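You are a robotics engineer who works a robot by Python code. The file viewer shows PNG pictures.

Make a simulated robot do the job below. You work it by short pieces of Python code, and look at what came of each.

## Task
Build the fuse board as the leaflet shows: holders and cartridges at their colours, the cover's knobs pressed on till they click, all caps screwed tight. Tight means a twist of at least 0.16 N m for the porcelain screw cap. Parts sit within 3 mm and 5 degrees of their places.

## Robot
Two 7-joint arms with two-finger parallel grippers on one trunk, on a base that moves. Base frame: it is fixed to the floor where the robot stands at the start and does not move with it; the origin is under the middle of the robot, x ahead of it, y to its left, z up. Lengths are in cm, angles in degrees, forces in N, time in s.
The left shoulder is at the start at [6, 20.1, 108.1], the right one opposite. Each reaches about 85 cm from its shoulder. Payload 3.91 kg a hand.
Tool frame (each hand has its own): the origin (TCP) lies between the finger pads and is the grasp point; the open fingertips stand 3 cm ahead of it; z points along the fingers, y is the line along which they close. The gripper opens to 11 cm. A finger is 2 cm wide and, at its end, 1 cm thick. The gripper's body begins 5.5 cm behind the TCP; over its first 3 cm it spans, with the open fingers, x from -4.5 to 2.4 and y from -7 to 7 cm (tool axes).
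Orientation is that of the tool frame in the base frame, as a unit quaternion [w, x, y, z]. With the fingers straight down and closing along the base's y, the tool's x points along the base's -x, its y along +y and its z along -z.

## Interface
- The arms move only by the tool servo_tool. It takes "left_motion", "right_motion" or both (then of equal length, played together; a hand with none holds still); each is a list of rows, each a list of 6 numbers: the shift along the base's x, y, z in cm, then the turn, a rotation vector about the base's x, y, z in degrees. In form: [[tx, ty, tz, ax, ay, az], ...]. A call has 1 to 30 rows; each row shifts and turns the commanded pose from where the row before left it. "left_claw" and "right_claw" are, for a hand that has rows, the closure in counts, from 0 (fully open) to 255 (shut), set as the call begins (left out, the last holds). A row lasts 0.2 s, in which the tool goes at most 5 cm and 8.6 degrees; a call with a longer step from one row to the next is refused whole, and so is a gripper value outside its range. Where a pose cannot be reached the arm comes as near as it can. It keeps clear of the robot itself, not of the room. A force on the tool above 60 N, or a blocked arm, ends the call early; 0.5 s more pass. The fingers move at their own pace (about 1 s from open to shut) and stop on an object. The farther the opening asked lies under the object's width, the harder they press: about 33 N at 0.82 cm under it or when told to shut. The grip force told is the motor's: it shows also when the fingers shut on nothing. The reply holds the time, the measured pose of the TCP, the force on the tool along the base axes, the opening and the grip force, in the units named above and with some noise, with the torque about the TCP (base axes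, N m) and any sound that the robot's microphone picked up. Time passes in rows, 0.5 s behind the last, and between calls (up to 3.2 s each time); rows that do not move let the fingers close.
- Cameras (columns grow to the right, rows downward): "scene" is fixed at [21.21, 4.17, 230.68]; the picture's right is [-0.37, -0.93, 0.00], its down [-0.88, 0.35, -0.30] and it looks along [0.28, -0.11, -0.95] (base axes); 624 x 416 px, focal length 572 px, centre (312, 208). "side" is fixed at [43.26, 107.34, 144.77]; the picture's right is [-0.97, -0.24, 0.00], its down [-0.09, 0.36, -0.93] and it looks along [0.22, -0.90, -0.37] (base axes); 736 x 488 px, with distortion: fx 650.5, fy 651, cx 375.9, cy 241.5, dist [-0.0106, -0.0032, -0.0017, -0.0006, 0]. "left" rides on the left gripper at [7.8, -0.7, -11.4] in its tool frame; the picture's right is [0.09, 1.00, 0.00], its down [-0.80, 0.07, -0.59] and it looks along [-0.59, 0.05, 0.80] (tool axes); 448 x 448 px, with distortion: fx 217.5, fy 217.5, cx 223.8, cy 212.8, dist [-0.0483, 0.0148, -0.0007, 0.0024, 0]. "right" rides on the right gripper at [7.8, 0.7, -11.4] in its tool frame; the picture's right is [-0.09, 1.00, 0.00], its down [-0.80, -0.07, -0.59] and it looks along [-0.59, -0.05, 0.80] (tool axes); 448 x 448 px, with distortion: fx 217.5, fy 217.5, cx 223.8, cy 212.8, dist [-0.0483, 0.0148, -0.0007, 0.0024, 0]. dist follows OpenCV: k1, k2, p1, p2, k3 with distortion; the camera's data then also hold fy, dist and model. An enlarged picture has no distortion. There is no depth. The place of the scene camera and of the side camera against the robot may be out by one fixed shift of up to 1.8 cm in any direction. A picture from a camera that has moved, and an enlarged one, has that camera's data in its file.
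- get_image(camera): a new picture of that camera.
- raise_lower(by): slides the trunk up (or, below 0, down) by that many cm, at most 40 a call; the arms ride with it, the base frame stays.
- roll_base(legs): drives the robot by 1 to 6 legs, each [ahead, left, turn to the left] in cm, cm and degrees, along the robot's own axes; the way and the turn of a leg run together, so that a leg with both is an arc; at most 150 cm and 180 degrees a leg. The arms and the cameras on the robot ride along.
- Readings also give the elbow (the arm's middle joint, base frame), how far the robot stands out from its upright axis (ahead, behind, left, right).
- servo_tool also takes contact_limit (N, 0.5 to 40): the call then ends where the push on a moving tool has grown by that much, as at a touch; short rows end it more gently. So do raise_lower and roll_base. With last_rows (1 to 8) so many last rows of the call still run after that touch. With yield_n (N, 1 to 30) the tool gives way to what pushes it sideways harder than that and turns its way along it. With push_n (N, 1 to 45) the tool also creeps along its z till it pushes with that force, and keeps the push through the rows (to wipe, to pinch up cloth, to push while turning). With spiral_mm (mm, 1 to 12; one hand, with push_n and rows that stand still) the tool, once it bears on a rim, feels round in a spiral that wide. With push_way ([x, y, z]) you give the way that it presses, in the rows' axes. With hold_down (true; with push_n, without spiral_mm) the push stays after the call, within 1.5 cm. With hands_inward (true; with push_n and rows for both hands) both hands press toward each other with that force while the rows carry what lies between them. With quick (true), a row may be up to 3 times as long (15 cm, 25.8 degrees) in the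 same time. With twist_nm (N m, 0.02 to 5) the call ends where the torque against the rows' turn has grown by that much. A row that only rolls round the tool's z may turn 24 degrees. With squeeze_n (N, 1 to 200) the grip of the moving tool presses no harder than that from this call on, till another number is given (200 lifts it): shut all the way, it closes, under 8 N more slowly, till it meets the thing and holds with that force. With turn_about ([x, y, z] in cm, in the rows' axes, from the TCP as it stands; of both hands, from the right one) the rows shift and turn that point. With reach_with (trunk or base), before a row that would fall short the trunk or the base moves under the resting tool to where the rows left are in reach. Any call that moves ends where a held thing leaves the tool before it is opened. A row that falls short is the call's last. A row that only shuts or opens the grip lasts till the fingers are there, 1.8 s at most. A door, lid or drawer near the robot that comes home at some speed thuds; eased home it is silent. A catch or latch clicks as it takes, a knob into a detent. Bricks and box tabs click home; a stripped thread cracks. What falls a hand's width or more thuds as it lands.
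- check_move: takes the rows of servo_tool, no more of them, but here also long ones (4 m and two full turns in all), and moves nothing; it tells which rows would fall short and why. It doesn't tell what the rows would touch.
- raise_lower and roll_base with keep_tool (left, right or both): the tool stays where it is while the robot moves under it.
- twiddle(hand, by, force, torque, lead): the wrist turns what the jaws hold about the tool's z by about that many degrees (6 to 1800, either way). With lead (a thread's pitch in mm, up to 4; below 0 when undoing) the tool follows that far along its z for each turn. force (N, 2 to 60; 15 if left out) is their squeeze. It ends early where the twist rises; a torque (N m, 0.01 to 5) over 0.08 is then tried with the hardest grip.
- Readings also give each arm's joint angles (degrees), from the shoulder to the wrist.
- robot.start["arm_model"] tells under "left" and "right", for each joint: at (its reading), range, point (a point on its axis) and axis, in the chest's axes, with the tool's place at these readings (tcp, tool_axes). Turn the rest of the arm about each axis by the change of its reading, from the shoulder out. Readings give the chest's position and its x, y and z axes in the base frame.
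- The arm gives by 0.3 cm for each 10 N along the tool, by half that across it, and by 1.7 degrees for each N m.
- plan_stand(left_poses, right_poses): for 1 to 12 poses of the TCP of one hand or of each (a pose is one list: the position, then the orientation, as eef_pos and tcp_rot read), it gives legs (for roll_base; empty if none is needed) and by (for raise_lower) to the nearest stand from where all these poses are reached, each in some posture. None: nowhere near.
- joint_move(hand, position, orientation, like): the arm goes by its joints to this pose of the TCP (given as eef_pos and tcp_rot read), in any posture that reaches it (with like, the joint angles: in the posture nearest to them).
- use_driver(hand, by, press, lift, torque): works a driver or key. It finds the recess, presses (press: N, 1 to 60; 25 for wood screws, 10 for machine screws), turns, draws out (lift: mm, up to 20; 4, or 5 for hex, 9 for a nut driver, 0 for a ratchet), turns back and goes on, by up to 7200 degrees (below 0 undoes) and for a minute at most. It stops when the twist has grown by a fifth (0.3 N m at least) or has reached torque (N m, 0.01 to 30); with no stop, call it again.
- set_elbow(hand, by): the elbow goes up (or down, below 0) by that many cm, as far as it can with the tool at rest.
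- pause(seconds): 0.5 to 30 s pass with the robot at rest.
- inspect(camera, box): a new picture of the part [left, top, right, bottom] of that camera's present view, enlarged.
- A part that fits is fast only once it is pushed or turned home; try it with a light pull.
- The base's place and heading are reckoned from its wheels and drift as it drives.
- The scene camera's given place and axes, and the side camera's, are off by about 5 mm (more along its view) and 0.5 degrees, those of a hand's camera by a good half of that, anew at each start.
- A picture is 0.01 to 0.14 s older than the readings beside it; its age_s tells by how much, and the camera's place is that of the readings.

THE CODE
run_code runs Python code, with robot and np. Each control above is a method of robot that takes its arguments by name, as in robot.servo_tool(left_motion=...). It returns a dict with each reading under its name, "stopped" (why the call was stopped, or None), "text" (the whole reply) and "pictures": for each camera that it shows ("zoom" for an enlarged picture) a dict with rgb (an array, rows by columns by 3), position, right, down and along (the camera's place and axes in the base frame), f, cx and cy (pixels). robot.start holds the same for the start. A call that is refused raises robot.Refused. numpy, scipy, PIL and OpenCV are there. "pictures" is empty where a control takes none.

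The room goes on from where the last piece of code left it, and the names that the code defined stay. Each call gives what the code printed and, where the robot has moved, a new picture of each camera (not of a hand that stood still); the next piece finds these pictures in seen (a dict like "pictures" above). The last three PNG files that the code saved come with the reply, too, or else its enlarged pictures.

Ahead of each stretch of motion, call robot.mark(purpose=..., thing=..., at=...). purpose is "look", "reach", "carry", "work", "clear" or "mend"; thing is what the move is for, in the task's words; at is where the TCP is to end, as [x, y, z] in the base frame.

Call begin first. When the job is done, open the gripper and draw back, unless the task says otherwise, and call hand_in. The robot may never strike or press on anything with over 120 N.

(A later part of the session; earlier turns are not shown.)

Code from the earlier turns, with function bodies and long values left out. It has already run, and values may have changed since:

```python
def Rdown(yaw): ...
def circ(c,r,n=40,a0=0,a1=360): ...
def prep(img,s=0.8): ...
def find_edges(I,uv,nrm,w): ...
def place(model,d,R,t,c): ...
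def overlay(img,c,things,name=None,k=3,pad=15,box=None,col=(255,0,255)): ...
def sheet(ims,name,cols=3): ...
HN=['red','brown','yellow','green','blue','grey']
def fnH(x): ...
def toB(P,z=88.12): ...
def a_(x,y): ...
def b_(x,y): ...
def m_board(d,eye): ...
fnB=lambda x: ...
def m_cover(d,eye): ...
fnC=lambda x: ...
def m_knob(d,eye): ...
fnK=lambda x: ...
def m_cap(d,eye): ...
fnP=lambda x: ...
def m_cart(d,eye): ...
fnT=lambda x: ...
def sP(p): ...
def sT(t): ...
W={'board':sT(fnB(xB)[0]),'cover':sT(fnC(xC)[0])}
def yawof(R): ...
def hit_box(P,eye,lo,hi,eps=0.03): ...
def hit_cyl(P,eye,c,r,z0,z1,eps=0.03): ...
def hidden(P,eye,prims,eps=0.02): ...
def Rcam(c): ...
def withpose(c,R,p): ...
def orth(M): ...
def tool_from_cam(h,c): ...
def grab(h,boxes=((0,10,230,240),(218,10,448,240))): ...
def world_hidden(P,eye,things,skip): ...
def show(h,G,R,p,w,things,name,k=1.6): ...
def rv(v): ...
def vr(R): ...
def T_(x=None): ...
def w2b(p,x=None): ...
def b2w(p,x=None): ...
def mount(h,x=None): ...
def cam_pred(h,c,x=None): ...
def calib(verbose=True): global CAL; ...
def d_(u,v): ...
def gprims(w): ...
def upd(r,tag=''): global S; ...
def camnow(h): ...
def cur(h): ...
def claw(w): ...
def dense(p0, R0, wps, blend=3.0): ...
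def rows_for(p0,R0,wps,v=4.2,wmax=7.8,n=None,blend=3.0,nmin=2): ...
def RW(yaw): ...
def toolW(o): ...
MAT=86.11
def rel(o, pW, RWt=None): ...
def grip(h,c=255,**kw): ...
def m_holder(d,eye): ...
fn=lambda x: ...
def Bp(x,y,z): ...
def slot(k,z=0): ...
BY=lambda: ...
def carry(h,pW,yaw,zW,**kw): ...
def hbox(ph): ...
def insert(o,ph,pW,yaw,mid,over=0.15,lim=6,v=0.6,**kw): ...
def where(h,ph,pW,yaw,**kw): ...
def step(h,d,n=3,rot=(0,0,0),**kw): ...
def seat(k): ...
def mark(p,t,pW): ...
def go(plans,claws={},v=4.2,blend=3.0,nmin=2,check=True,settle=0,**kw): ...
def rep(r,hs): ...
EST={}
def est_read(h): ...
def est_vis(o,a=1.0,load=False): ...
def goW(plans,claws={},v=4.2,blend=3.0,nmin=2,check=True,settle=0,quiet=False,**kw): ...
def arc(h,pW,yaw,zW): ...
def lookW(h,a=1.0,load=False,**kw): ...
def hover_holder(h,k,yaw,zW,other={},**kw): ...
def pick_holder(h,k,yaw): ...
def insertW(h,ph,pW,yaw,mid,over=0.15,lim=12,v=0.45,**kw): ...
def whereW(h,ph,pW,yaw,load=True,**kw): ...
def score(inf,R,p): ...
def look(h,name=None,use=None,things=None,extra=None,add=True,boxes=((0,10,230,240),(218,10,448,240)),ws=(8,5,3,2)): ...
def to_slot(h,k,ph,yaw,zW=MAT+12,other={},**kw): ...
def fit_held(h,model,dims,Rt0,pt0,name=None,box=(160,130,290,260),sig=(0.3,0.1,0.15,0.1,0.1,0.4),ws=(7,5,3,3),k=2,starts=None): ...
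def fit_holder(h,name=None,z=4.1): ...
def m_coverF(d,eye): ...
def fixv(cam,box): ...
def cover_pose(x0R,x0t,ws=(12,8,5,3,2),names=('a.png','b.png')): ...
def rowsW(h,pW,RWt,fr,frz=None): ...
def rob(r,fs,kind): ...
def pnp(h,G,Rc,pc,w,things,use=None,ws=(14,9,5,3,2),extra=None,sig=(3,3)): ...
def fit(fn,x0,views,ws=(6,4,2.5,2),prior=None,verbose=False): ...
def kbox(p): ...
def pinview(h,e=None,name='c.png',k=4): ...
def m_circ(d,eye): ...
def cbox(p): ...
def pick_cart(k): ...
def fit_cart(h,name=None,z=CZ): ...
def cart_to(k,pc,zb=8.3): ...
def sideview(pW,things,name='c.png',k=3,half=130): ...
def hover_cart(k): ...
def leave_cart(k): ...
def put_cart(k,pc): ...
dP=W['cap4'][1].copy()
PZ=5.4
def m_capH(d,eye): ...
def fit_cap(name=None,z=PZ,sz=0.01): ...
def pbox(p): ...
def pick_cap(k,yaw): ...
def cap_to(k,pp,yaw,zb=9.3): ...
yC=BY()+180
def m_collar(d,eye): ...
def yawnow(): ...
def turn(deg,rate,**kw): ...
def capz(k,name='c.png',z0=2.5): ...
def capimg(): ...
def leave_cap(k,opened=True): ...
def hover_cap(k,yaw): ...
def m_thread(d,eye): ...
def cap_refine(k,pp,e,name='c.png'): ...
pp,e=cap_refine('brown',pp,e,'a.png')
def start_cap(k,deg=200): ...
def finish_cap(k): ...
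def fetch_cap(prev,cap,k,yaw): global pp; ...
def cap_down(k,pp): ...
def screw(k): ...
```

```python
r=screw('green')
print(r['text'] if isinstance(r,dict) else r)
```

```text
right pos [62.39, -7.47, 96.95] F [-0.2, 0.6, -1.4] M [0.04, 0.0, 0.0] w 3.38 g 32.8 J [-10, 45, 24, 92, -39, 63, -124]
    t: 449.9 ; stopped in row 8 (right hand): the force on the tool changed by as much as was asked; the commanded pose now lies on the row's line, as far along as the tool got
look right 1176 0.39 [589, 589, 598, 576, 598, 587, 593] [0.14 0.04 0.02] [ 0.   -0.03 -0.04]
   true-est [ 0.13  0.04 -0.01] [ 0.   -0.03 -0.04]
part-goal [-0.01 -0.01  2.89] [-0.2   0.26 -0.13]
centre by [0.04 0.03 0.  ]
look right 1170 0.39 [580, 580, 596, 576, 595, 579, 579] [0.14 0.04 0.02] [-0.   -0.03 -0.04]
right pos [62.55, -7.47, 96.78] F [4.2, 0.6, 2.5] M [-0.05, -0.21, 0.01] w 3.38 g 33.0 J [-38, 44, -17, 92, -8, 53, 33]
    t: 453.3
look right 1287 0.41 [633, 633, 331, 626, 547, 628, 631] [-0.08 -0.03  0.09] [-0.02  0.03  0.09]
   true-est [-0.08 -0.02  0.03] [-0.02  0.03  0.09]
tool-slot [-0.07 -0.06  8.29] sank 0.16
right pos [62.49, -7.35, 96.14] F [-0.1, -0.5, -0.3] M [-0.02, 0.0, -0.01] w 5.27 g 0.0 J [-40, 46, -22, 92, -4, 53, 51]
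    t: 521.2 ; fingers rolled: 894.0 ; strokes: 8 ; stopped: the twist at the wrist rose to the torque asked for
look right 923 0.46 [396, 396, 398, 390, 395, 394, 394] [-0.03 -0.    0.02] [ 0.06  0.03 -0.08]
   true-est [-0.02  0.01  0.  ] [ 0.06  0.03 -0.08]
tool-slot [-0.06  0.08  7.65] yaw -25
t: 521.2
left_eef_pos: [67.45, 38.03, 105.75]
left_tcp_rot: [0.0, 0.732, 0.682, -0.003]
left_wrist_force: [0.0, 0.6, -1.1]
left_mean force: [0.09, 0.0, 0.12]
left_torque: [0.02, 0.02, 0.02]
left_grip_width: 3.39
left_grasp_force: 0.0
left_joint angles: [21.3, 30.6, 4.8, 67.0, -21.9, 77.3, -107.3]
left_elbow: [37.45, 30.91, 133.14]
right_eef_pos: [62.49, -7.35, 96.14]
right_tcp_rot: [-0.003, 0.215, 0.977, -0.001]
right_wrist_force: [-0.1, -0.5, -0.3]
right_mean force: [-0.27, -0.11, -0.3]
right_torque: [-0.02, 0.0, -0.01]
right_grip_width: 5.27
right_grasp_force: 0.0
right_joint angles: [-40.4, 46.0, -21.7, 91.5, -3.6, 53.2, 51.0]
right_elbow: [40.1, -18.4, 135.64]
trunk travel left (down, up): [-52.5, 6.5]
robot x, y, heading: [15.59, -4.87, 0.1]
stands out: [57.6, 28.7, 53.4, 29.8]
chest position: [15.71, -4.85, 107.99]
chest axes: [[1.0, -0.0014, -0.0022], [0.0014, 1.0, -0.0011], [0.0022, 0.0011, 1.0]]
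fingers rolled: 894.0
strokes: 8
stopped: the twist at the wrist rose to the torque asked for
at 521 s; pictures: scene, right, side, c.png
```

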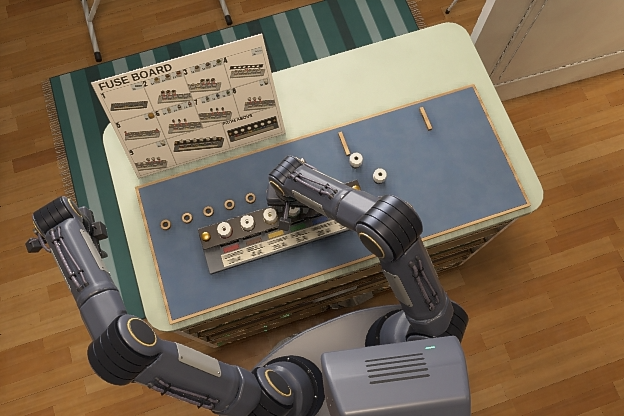

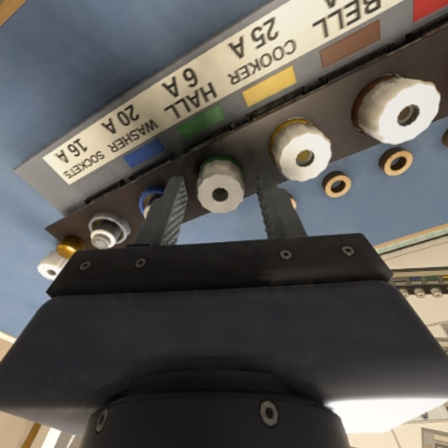

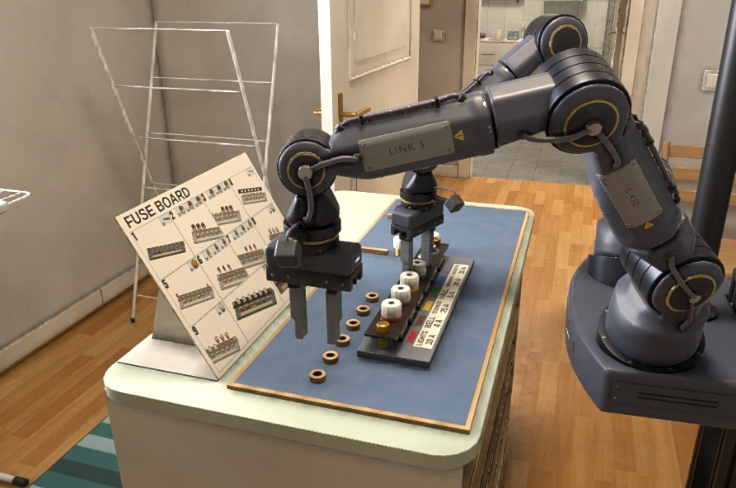

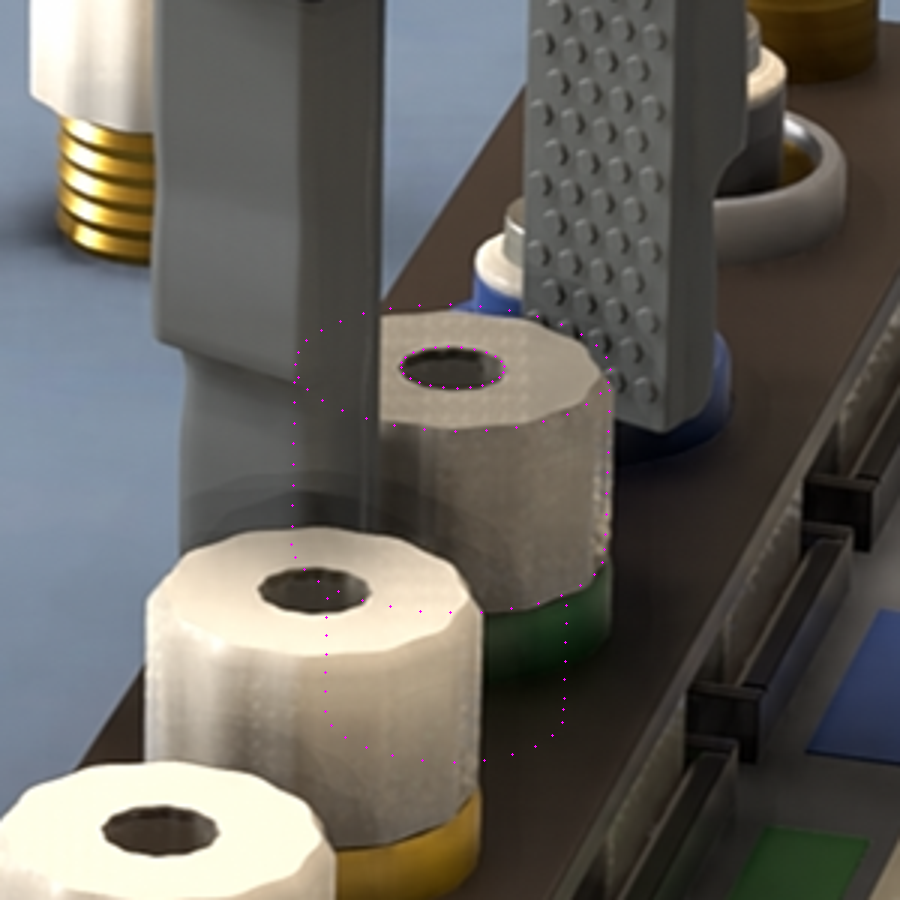

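```python
e=fetch_cap('green','cap1','blue',80)
print(e)
```

```text
look right 939 0.44 [423, 423, 426, 419, 423, 421, 423] [-0.03 -0.    0.02] [ 0.06  0.03 -0.08]
   true-est [-0.02  0.    0.  ] [ 0.06  0.03 -0.08]
right pos [69.85, -28.45, 95.14] F [-0.8, -0.6, 0.3] M [0.03, 0.02, 0.03] w 4.79 g 0.0 J [0, 41, -1, 82, -23, 59, -69]
    t: 525.2
look right 327 0.34 [184, 184, 186, 181, 185, 184, 185] [-0.06 -0.09 -0.01] [-0.01 -0.02  0.02]
   true-est [-0.06 -0.19 -0.08] [-0.06  0.39  0.01]
[-0.06 -0.19  8.22]
right pos [70.0, -28.31, 92.32] F [0.8, 0.3, 0.3] M [0.02, 0.0, 0.01] w 4.79 g 0.0 J [1, 44, -1, 83, -24, 54, -68]
    t: 526.3
look right 265 0.37 [142, 142, 145, 141, 142, 143, 142] [-0.    0.   -0.15] [-0.   -0.01 -0.01]
   true-est [-0.02 -0.   -0.01] [ 0.19 -0.23  0.1 ]
tool-cap [-0.02 -0.    5.39]
right pos [70.04, -28.29, 92.32] F [0.3, -1.0, 1.3] M [-0.08, 0.01, 0.0] w 3.34 g 32.9 J [1, 44, -1, 83, -24, 55, -68]
    t: 527.5
held [ 0.02 -0.02  0.   -0.03 -0.02 -0.  ] 94 0.66 [48, 48, 48]
in hand [ 0.02 -0.02  5.39]
right pos [62.07, -13.38, 99.83] F [0.1, 0.2, -0.3] M [0.01, 0.03, -0.02] w 3.34 g 33.4 J [-5, 37, 22, 96, -35, 64, -133]
    t: 531.6
look right 1144 0.43 [528, 527, 517, 521, 531, 527, 527] [ 0.19 -0.04  0.04] [ 0.06 -0.02  0.  ]
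   true-est [ 0.04  0.03 -0.07] [-0.14 -0.    0.02]
part-goal [0.04 0.02 5.93] [-0.14 -0.    0.02]
refined [-0.01 -0.02  5.45] [0.01 0.02 5.88]
[0.00961472 0.02314147 5.87682025]
at 532 s; pictures: scene, right, side, b.png, a.png, c.png
```

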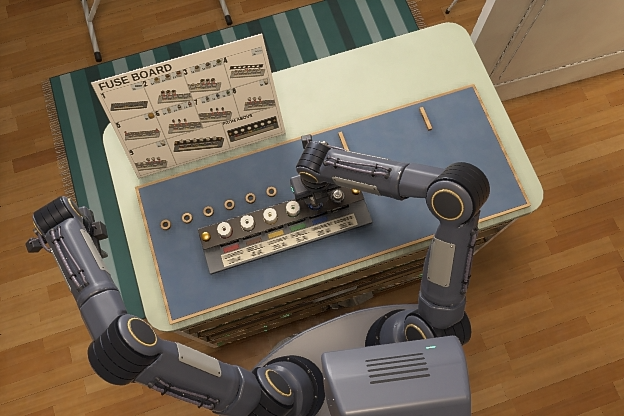

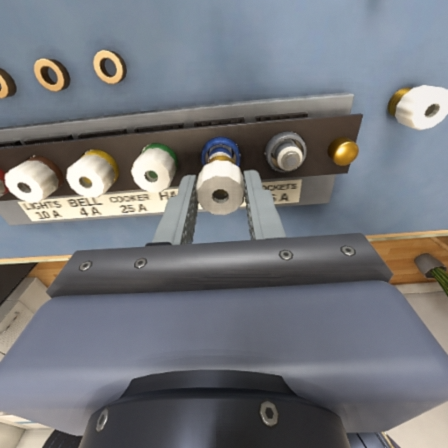

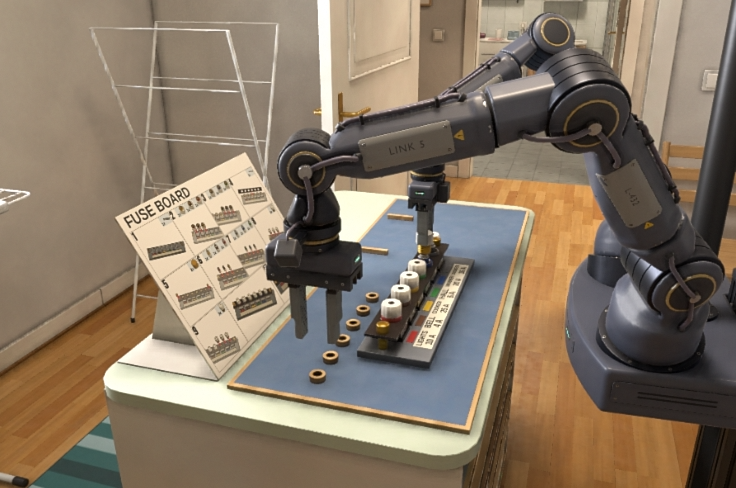

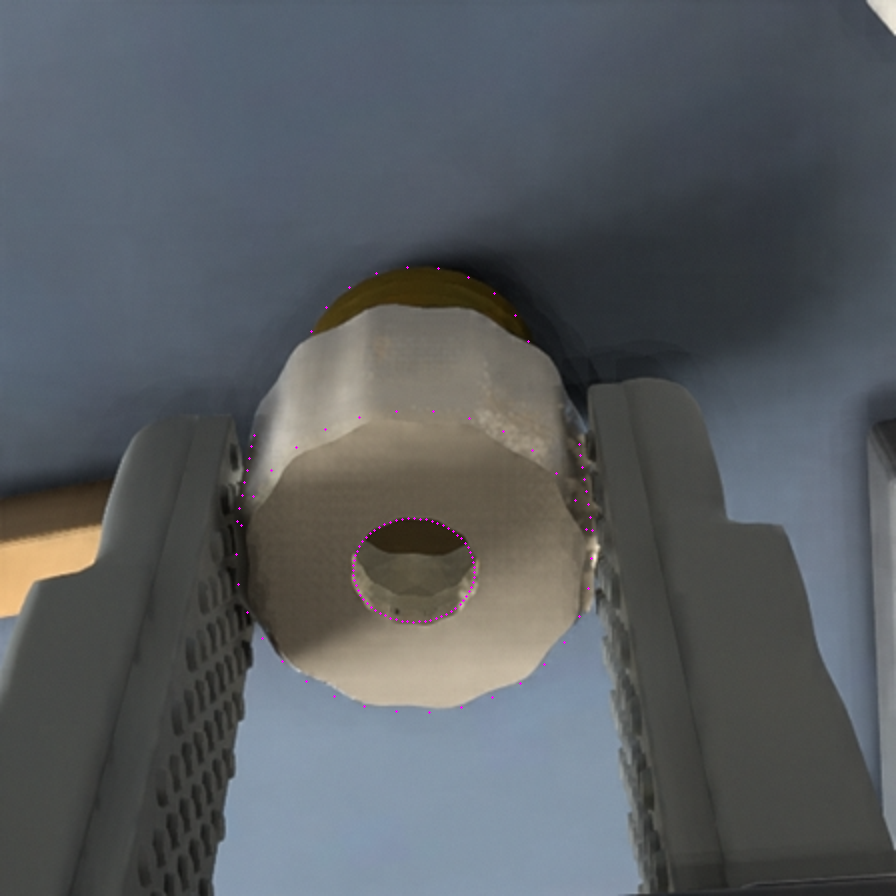

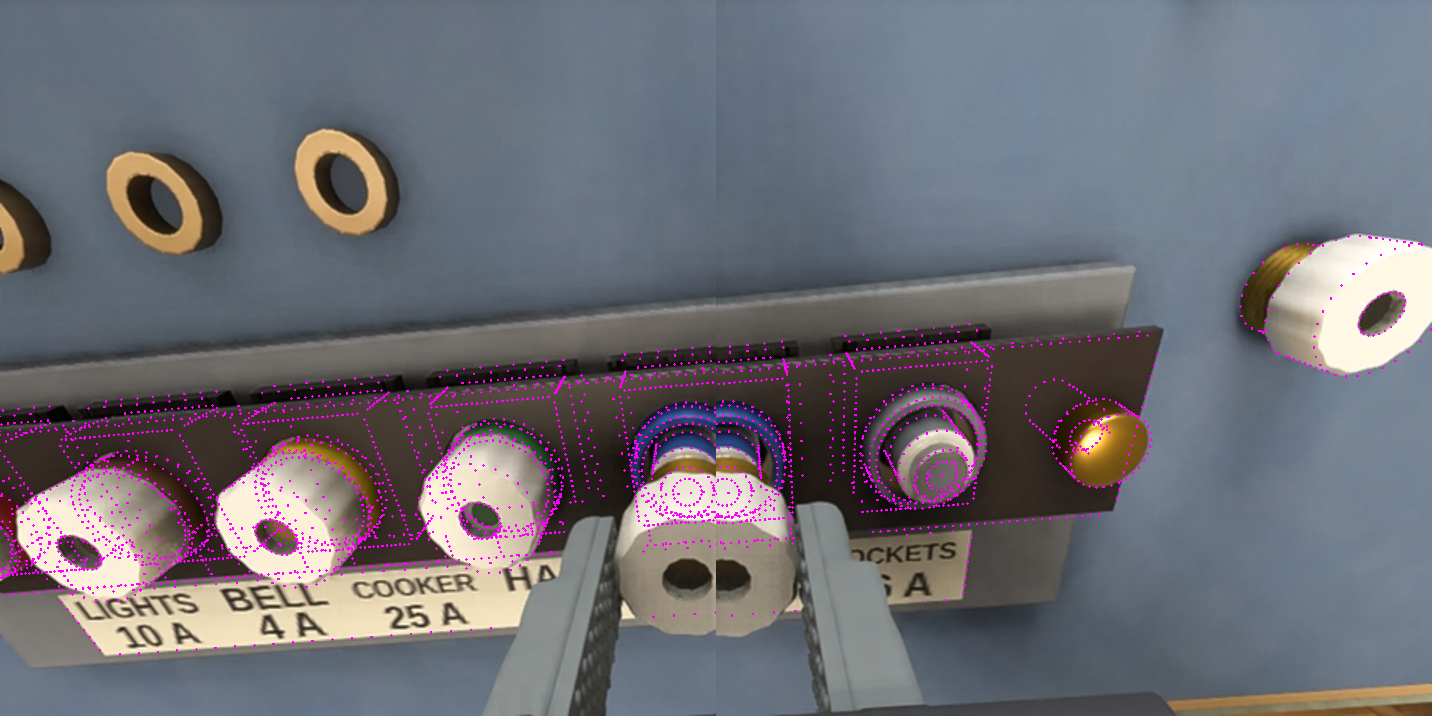

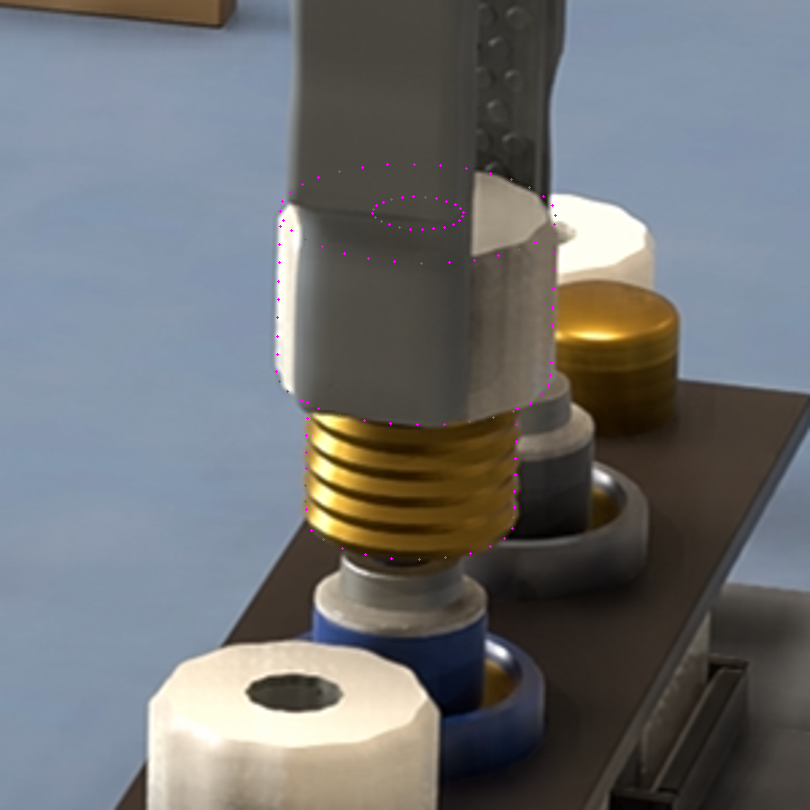

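```python
r=screw('blue')
print(r['stopped'] if isinstance(r,dict) else r)
```

```text
right pos [61.98, -13.37, 96.9] F [0.4, 0.0, -1.4] M [0.07, -0.01, 0.03] w 3.34 g 33.0 J [-5, 39, 21, 97, -37, 60, -131]
    t: 533.8 ; stopped in row 8 (right hand): the force on the tool changed by as much as was asked; the commanded pose now lies on the row's line, as far along as the tool got
look right 975 0.43 [427, 428, 443, 428, 428, 429, 446] [ 0.07 -0.05  0.02] [ 0.02 -0.03 -0.06]
   true-est [ 0.15 -0.05 -0.01] [ 0.02 -0.03 -0.06]
part-goal [0.03 0.01 2.95] [-0.12  0.06 -0.01]
centre by [-0.04  0.    0.  ]
look right 978 0.44 [428, 428, 447, 427, 431, 429, 429] [ 0.07 -0.05  0.02] [ 0.02 -0.03 -0.05]
right pos [62.18, -13.39, 96.76] F [2.1, -1.2, 2.2] M [0.03, -0.01, -0.02] w 3.34 g 33.1 J [-34, 39, -20, 97, -9, 51, 27]
    t: 537.2
look right 1075 0.39 [531, 532, 283, 524, 541, 529, 531] [-0.06  0.07  0.01] [0.04 0.01 0.02]
   true-est [-0.08  0.03 -0.05] [0.04 0.01 0.02]
tool-slot [-0.1   0.01  8.18] sank 0.21
right pos [62.13, -13.66, 95.98] F [0.5, 0.1, 0.5] M [0.01, 0.04, -0.02] w 5.25 g 0.0 J [-51, 49, -48, 97, 19, 52, 127]
    t: 596.0 ; fingers rolled: 858.0 ; strokes: 7 ; stopped: the twist at the wrist rose to the torque asked for
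look right 493 0.36 [255, 255, 249, 250, 238, 255, 257] [ 0.11  0.   -0.16] [ 0.02 -0.    0.04]
   true-est [ 0.1   0.11 -0.13] [ 0.02 -0.    0.04]
tool-slot [ 0.05 -0.04  7.41] yaw -127
the twist at the wrist rose to the torque asked for
at 596 s; pictures: scene, right, side, c.png
```

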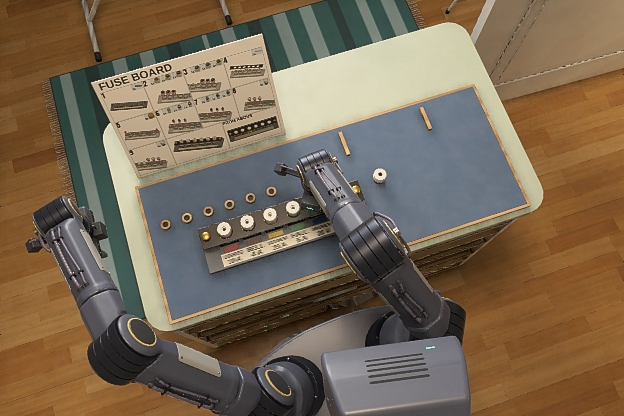

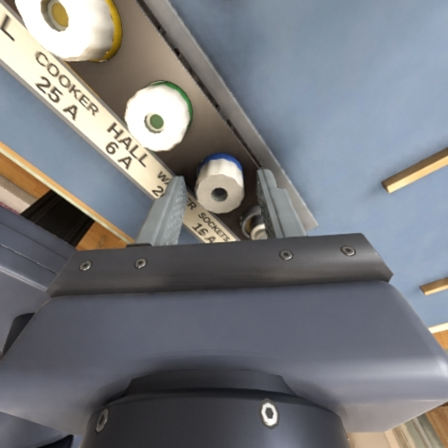

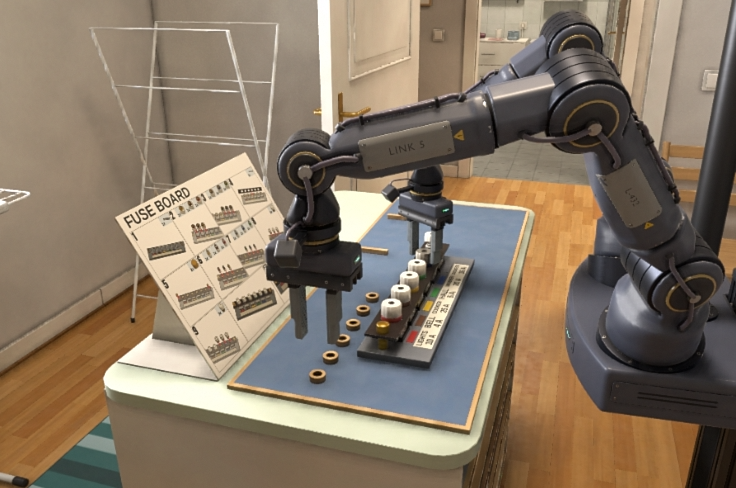

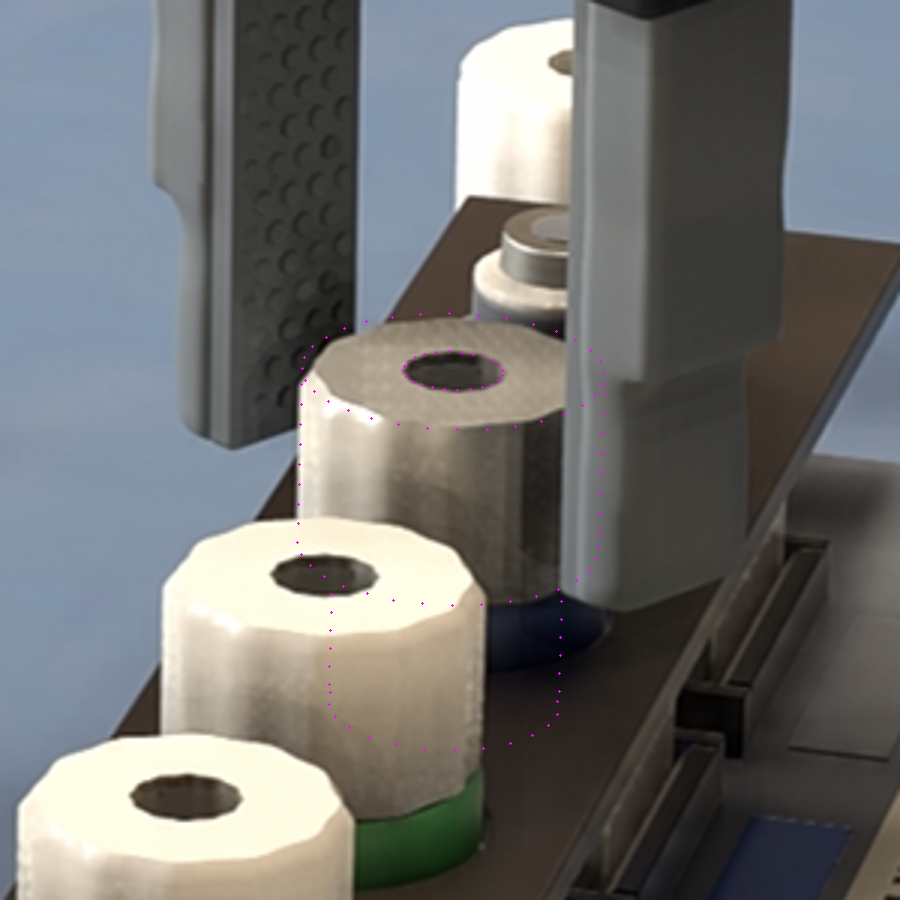

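```python
print(r['text'][-400:])
e=fetch_cap('blue','cap3','grey',80)
print(e)
```

```text
97.3, 18.7, 52.4, 127.3]
right_elbow: [37.38, -13.99, 135.72]
trunk travel left (down, up): [-52.5, 6.5]
robot x, y, heading: [15.59, -4.87, 0.1]
stands out: [57.6, 28.7, 53.4, 29.7]
chest position: [15.7, -4.85, 107.99]
chest axes: [[1.0, -0.0015, -0.0021], [0.0014, 1.0, -0.0011], [0.0021, 0.0011, 1.0]]
fingers rolled: 858.0
strokes: 7
stopped: the twist at the wrist rose to the torque asked for
look right 504 0.34 [274, 274, 283, 267, 275, 276, 279] [ 0.12 -0.01 -0.13] [ 0.02 -0.02  0.03]
   true-est [ 0.11  0.09 -0.1 ] [ 0.02 -0.02  0.03]
Traceback (most recent call last):
  File "code91", line 2, in <module>
    e=fetch_cap('blue','cap3','grey',80)
  File "code85", line 4, in fetch_cap
    leave_cap(prev);hover_cap(cap,yaw);pp=pick_cap(cap,yaw)
                    ~~~~~~~~~^^^^^^^^^
  File "code82", line 9, in hover_cap
    goW({'right':arc('right',W[k][3]+[0,0,8.3],yaw,MAT+12.8)},blend=1.5,settle=1,claws={'right':claw(4.8)})
    ~~~^^^^^^^^^^^^^^^^^^^^^^^^^^^^^^^^^^^^^^^^^^^^^^^^^^^^^^^^^^^^^^^^^^^^^^^^^^^^^^^^^^^^^^^^^^^^^^^^^^^^
  File "code37", line 18, in goW
    if 'every row is in reach' not in t: raise RuntimeError(t)
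                                         ^^^^^^^^^^^^^^^^^^^^^
RuntimeError: right hand would fall short: row 15, 16, 17, 18, 19, 20, 21, 23 (row 15: joint 7 at its end (1 is at the shoulder); short by 0.6 cm and 5.0 degrees; another posture of the arm reaches the last pose; with reach_with the robot looks for a place from which the rows are in reach)
at 596 s; pictures: scene, side, 842_zoom.png, 843_zoom.png
```

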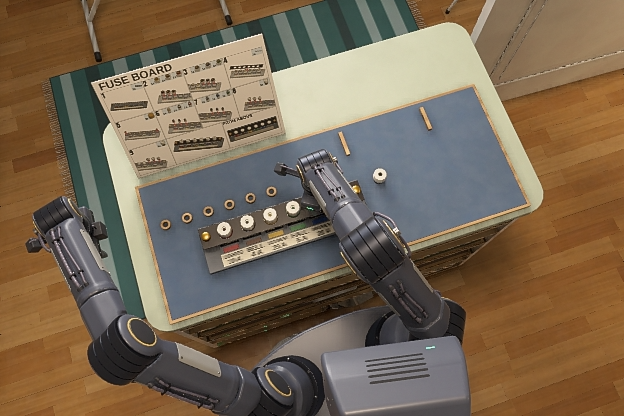

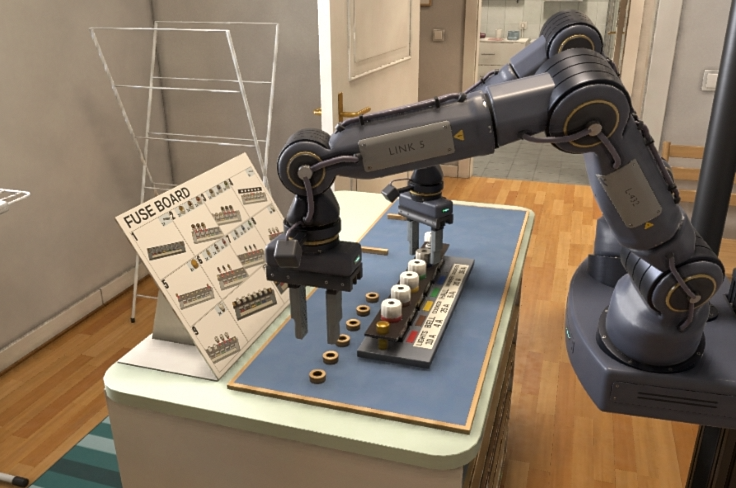

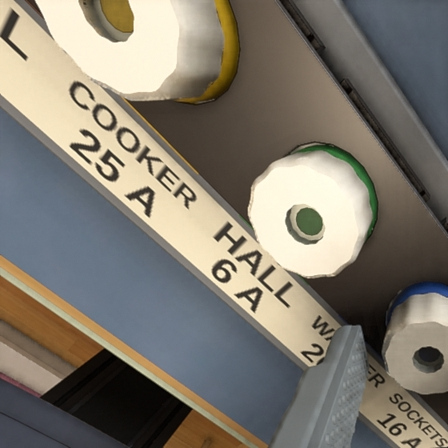

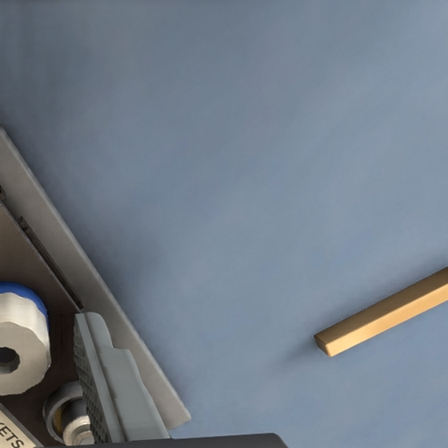

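```python
print(yawnow(),EST['right'][0],W['cap3'][3],MAT,yC,PZ)
```

```text
-126.56716155937427 [ 62.55186707 -13.1724367   95.1953395 ] [ 63.82963598 -32.05027054  86.119     ] 86.11 176.1685413692226 5.4
at 596 s; pictures: none, as the robot has not moved
```

```python
k='cap3';p0=EST['right'][0].copy();zW=MAT+12.8;pT=W[k][3]+[0,0,8.3]
mid=(p0+pT)/2
wp=[([p0[0],p0[1],zW],Rdown(-118)),([mid[0],mid[1],zW],Rdown(-20)),([pT[0],pT[1],zW],Rdown(78)),(pT,Rdown(80))]
mark('reach','screw cap',W[k][3]+[0,0,PZ])
print(len(rows_for(*EST['right'],wp,blend=1.5)))
goW({'right':wp},blend=1.5,settle=1,claws={'right':claw(4.8)})
o=lookW('right',0.8);d=toolW(o)[0]-W[k][3];print(d.round(2));assert np.hypot(*d[:2])<0.5
pp=pick_cap(k,80)
e=cap_to('grey',pp,yC);pp,e=cap_refine('grey',pp,e);print(e)
```

```text
29
right pos [63.38, -32.61, 95.11] F [0.4, 0.3, -0.1] M [0.05, 0.02, -0.01] w 4.74 g 0.1 J [2, 31, -6, 97, -22, 52, -74]
    t: 602.2
look right 110 0.18 [72, 72, 72, 72, 71, 70, 72] [ 0.15  0.05 -0.07] [-0.  0. -0.]
   true-est [-0.14 -0.25 -0.12] [-0.12  0.33  0.09]
[-0.14 -0.25  8.18]
right pos [63.38, -32.29, 92.4] F [0.3, 0.4, 0.5] M [-0.01, 0.05, -0.02] w 4.74 g 0.1 J [2, 34, -6, 98, -22, 47, -73]
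    t: 603.4
look right 95 0.28 [54, 54, 54, 56, 53, 53, 56] [ 0.   -0.04 -0.09] [-0.  0.  0.]
   true-est [0.01 0.01 0.05] [ 0.14 -0.26  0.02]
tool-cap [0.01 0.01 5.45]
right pos [63.56, -32.4, 92.38] F [-0.8, -1.8, 1.7] M [-0.07, 0.01, 0.04] w 3.32 g 32.7 J [2, 34, -6, 98, -22, 48, -73]
    t: 604.6
held [ 0.   -0.01  0.   -0.01 -0.06 -0.  ] 90 0.55 [50, 50, 50]
in hand [ 0.   -0.01  5.45]
right pos [61.85, -19.46, 99.98] F [0.5, 1.0, -0.9] M [-0.01, 0.0, 0.02] w 3.32 g 33.4 J [-2, 30, 15, 99, -31, 61, -143]
    t: 608.5
look right 844 0.33 [486, 487, 492, 477, 487, 486, 483] [ 0.28 -0.05 -0.06] [ 0.01 -0.03  0.02]
   true-est [ 0.12 -0.05  0.05] [-0.18 -0.08  0.08]
part-goal [ 0.12 -0.06  6.05] [-0.18 -0.08  0.08]
refined [-0.1  -0.01  5.62] [ 0.02 -0.06  5.89]
[ 0.02080058 -0.05739167  5.8857677 ]
at 609 s; pictures: scene, right, side, b.png, a.png, c.png
```

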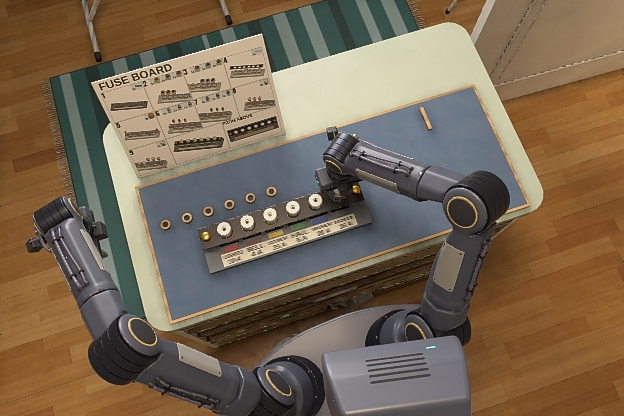

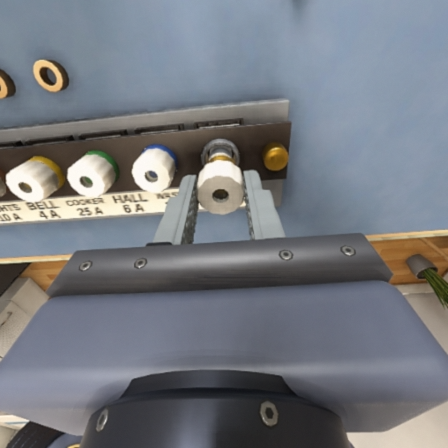

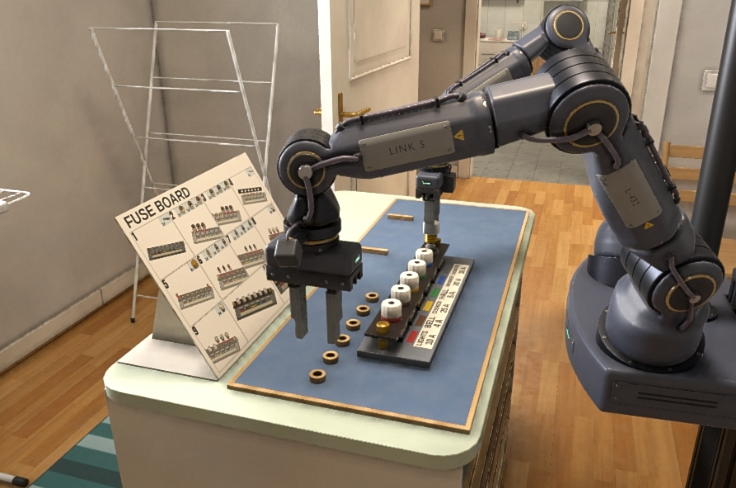

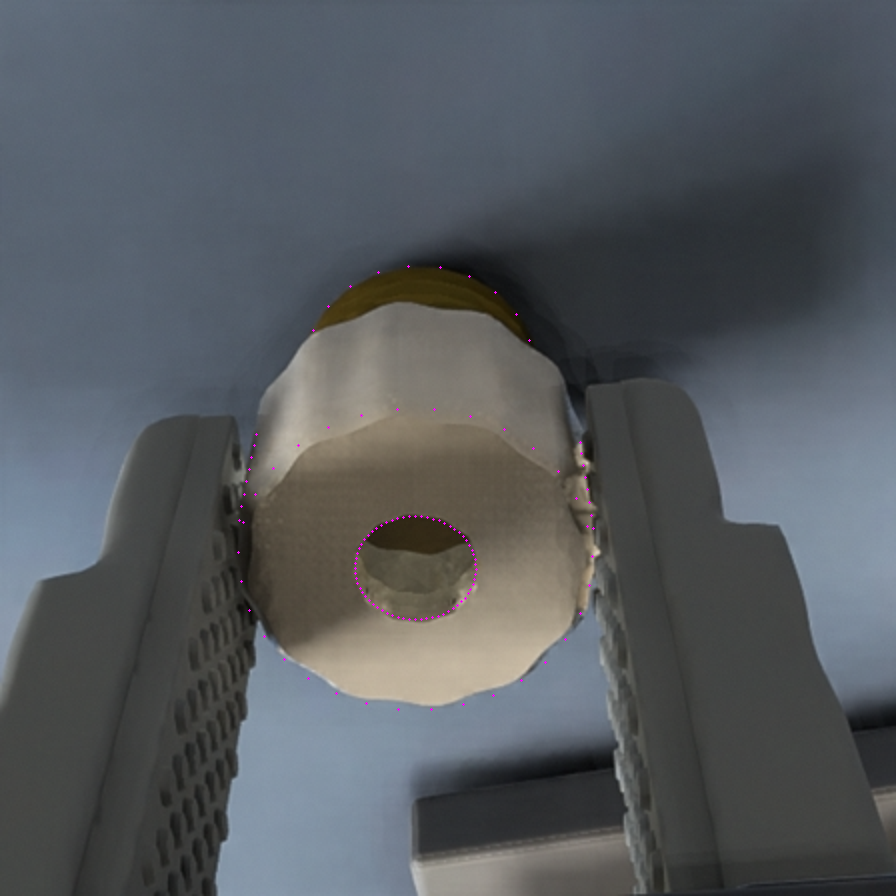

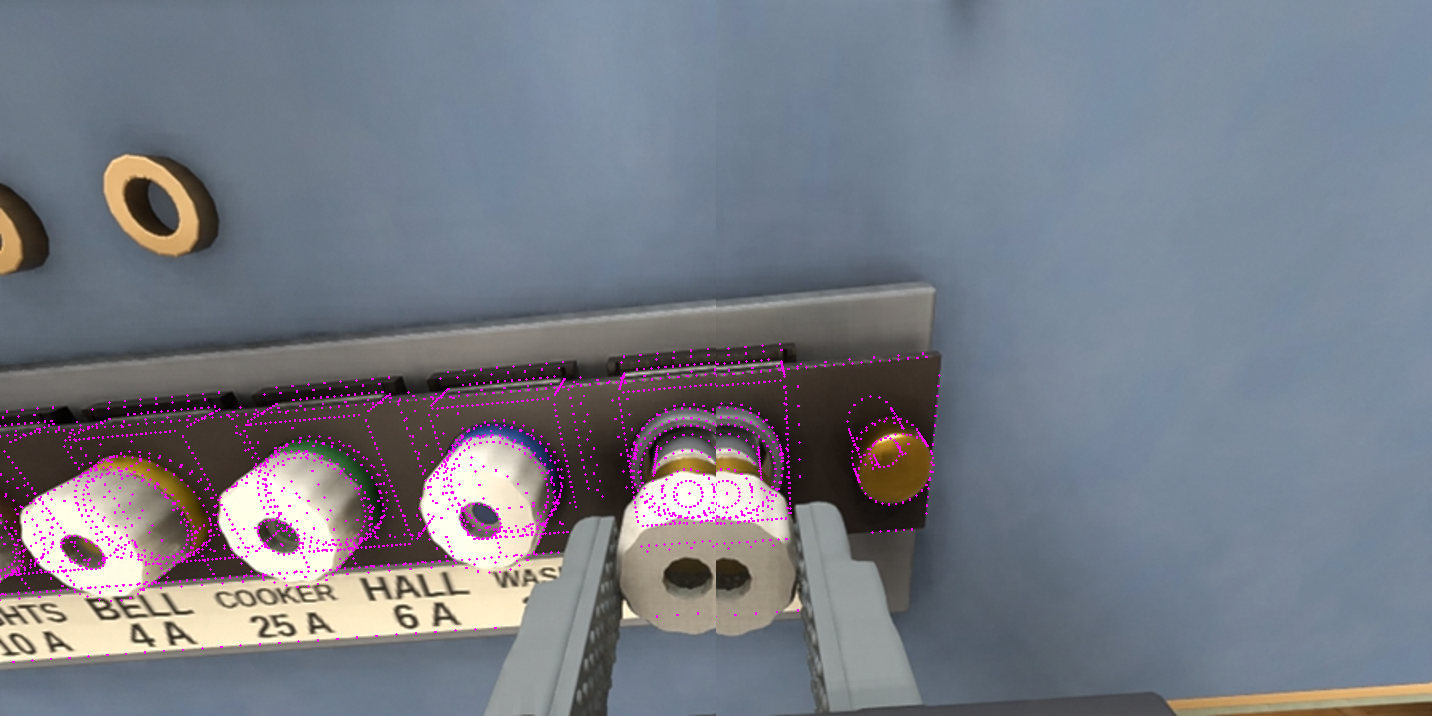

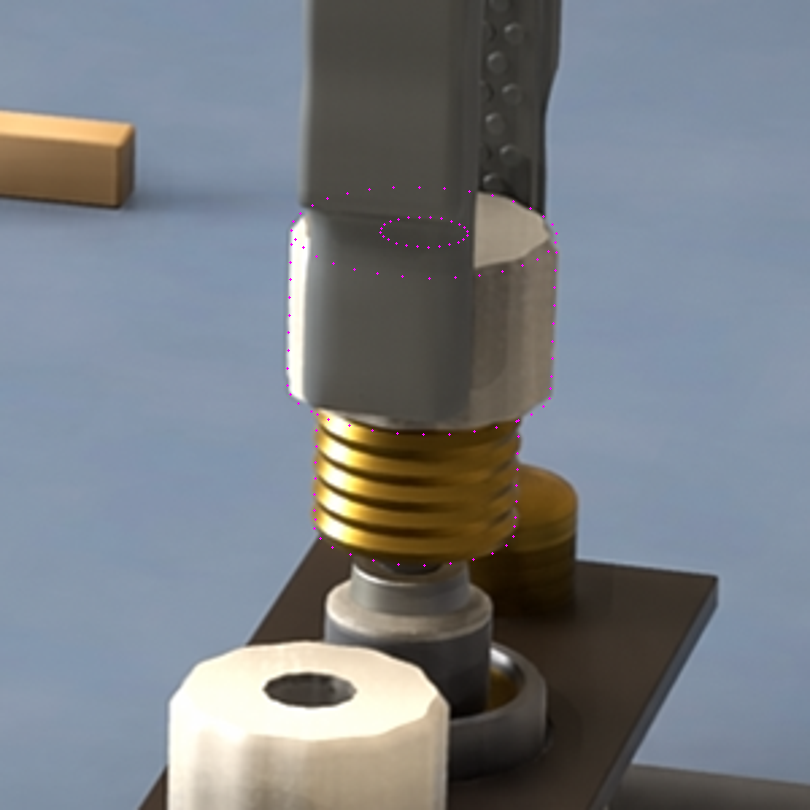

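```python
dl=np.linalg.norm((W['knobL'][3]-slot('red'))[:2]);dr=np.linalg.norm((W['knobR'][3]-slot('grey'))[:2]);print(dl,dr)
assert dr>dl-0.1
r=screw('grey')
print(r['stopped'])
```

```text
5.019999999999999 5.019999999999999
right pos [61.67, -19.33, 97.02] F [1.5, 0.3, -0.6] M [0.03, 0.04, -0.03] w 3.32 g 32.7 J [-2, 33, 14, 101, -33, 57, -141]
    t: 610.7 ; stopped in row 8 (right hand): the force on the tool changed by as much as was asked; the commanded pose now lies on the row's line, as far along as the tool got
look right 693 0.34 [372, 372, 376, 366, 376, 366, 376] [ 0.24 -0.02  0.02] [-0.02 -0.02 -0.01]
   true-est [ 0.2  -0.02 -0.01] [-0.02 -0.02 -0.01]
part-goal [-0.05  0.05  2.88] [-0.06 -0.03 -0.05]
centre by [-0.02 -0.04 -0.  ]
look right 694 0.35 [369, 369, 376, 366, 377, 370, 372] [ 0.24 -0.02  0.02] [-0.02 -0.02 -0.02]
right pos [61.66, -19.31, 96.79] F [0.5, -1.6, 1.7] M [-0.01, -0.02, 0.03] w 3.32 g 33.0 J [-31, 35, -25, 101, -8, 50, 18]
    t: 614.2
look right 694 0.31 [409, 409, 154, 397, 182, 399, 390] [ 0.03  0.12 -0.03] [-0.03  0.02  0.03]
   true-est [ 0.03  0.04 -0.02] [-0.03  0.02  0.03]
tool-slot [-0.11  0.05  8.33] sank 0.17
right pos [61.74, -19.27, 96.14] F [0.3, -0.4, 0.5] M [-0.02, 0.02, 0.02] w 5.16 g 0.0 J [-47, 45, -50, 101, 17, 51, 119]
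    t: 673.1 ; fingers rolled: 861.0 ; strokes: 7 ; stopped: the twist at the wrist rose to the torque asked for
look right 469 0.52 [194, 194, 196, 188, 191, 194, 196] [0.24 0.05 0.06] [ 0.02 -0.    0.05]
   true-est [ 0.18  0.05 -0.  ] [ 0.02 -0.    0.05]
tool-slot [0.07 0.17 7.62] yaw -125
the twist at the wrist rose to the torque asked for
at 673 s; pictures: scene, right, side, c.png
```

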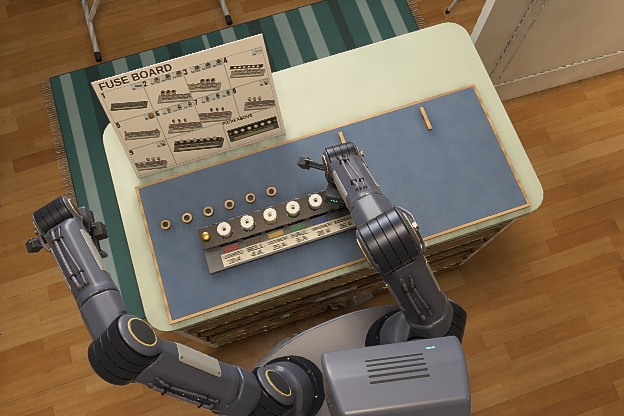

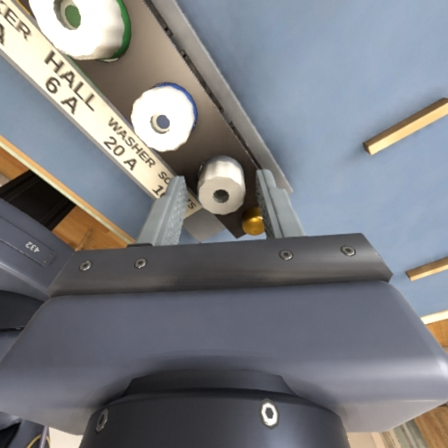

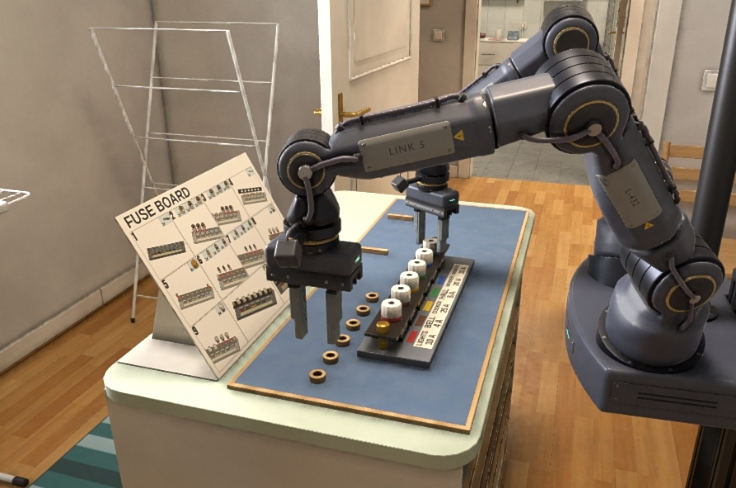

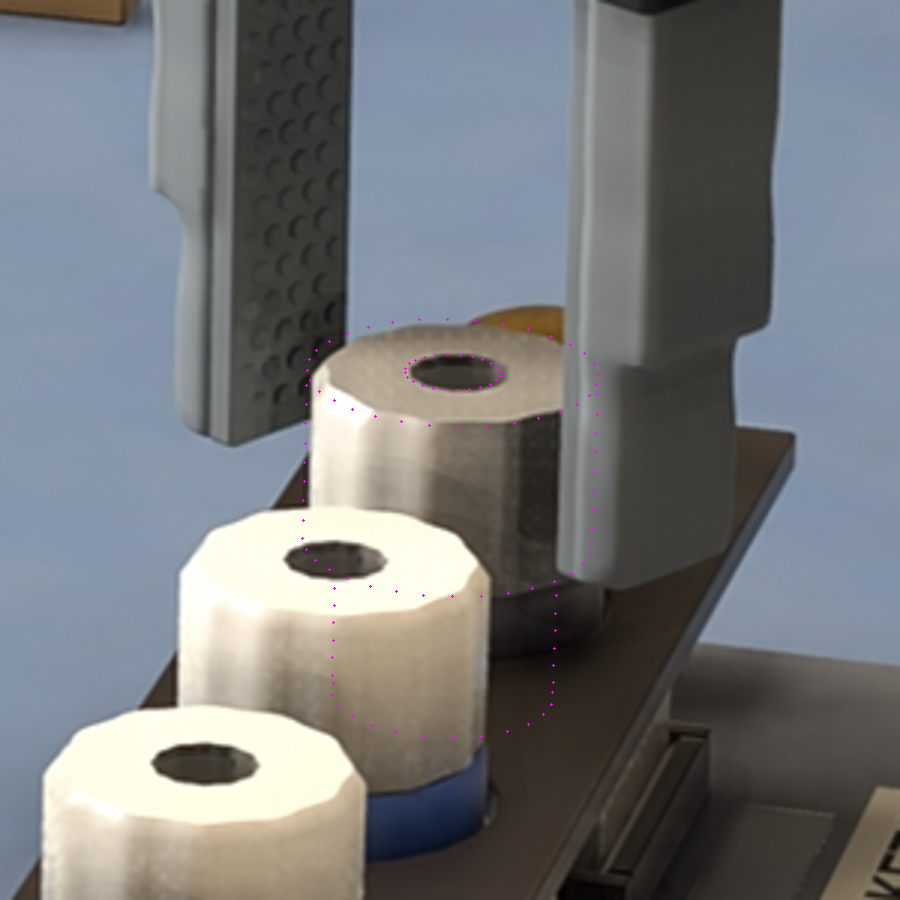

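```python
def m_hole(d,eye):
    R,H,h,r,ri=d
    return circ([0,0,H],ri,40),[('c',[0,0],R,h,H)]
A,cA=fixv('side',[345,215,475,365]);IA=prep(A)
rt=cA['right'].copy();rt[2]=0;rt/=np.linalg.norm(rt)
th=[]
for k in HN:
    fn=lambda x:[(m_hole,dP,np.eye(3),slot(k,1.88)+rt*x[0]+np.array([0,0,x[1]]))]
    x,inf=fit(fn,[1e-4,1e-4],[(IA,cA,None)],ws=(5,4,3))
    print(k,x.round(3),inf['n'],round(inf['med'],2));th+=fn(x)
overlay(A,cA,th,'a.png',k=2,pad=70)
```

```text
red [ 0.035 -0.022] 41 0.09
brown [ 0.035 -0.025] 41 0.09
yellow [ 0.036 -0.035] 41 0.06
green [ 0.015 -0.026] 41 0.05
blue [ 0.023 -0.018] 41 0.13
grey [ 0.073 -0.017] 41 0.06
at 673 s; pictures: a.png
```

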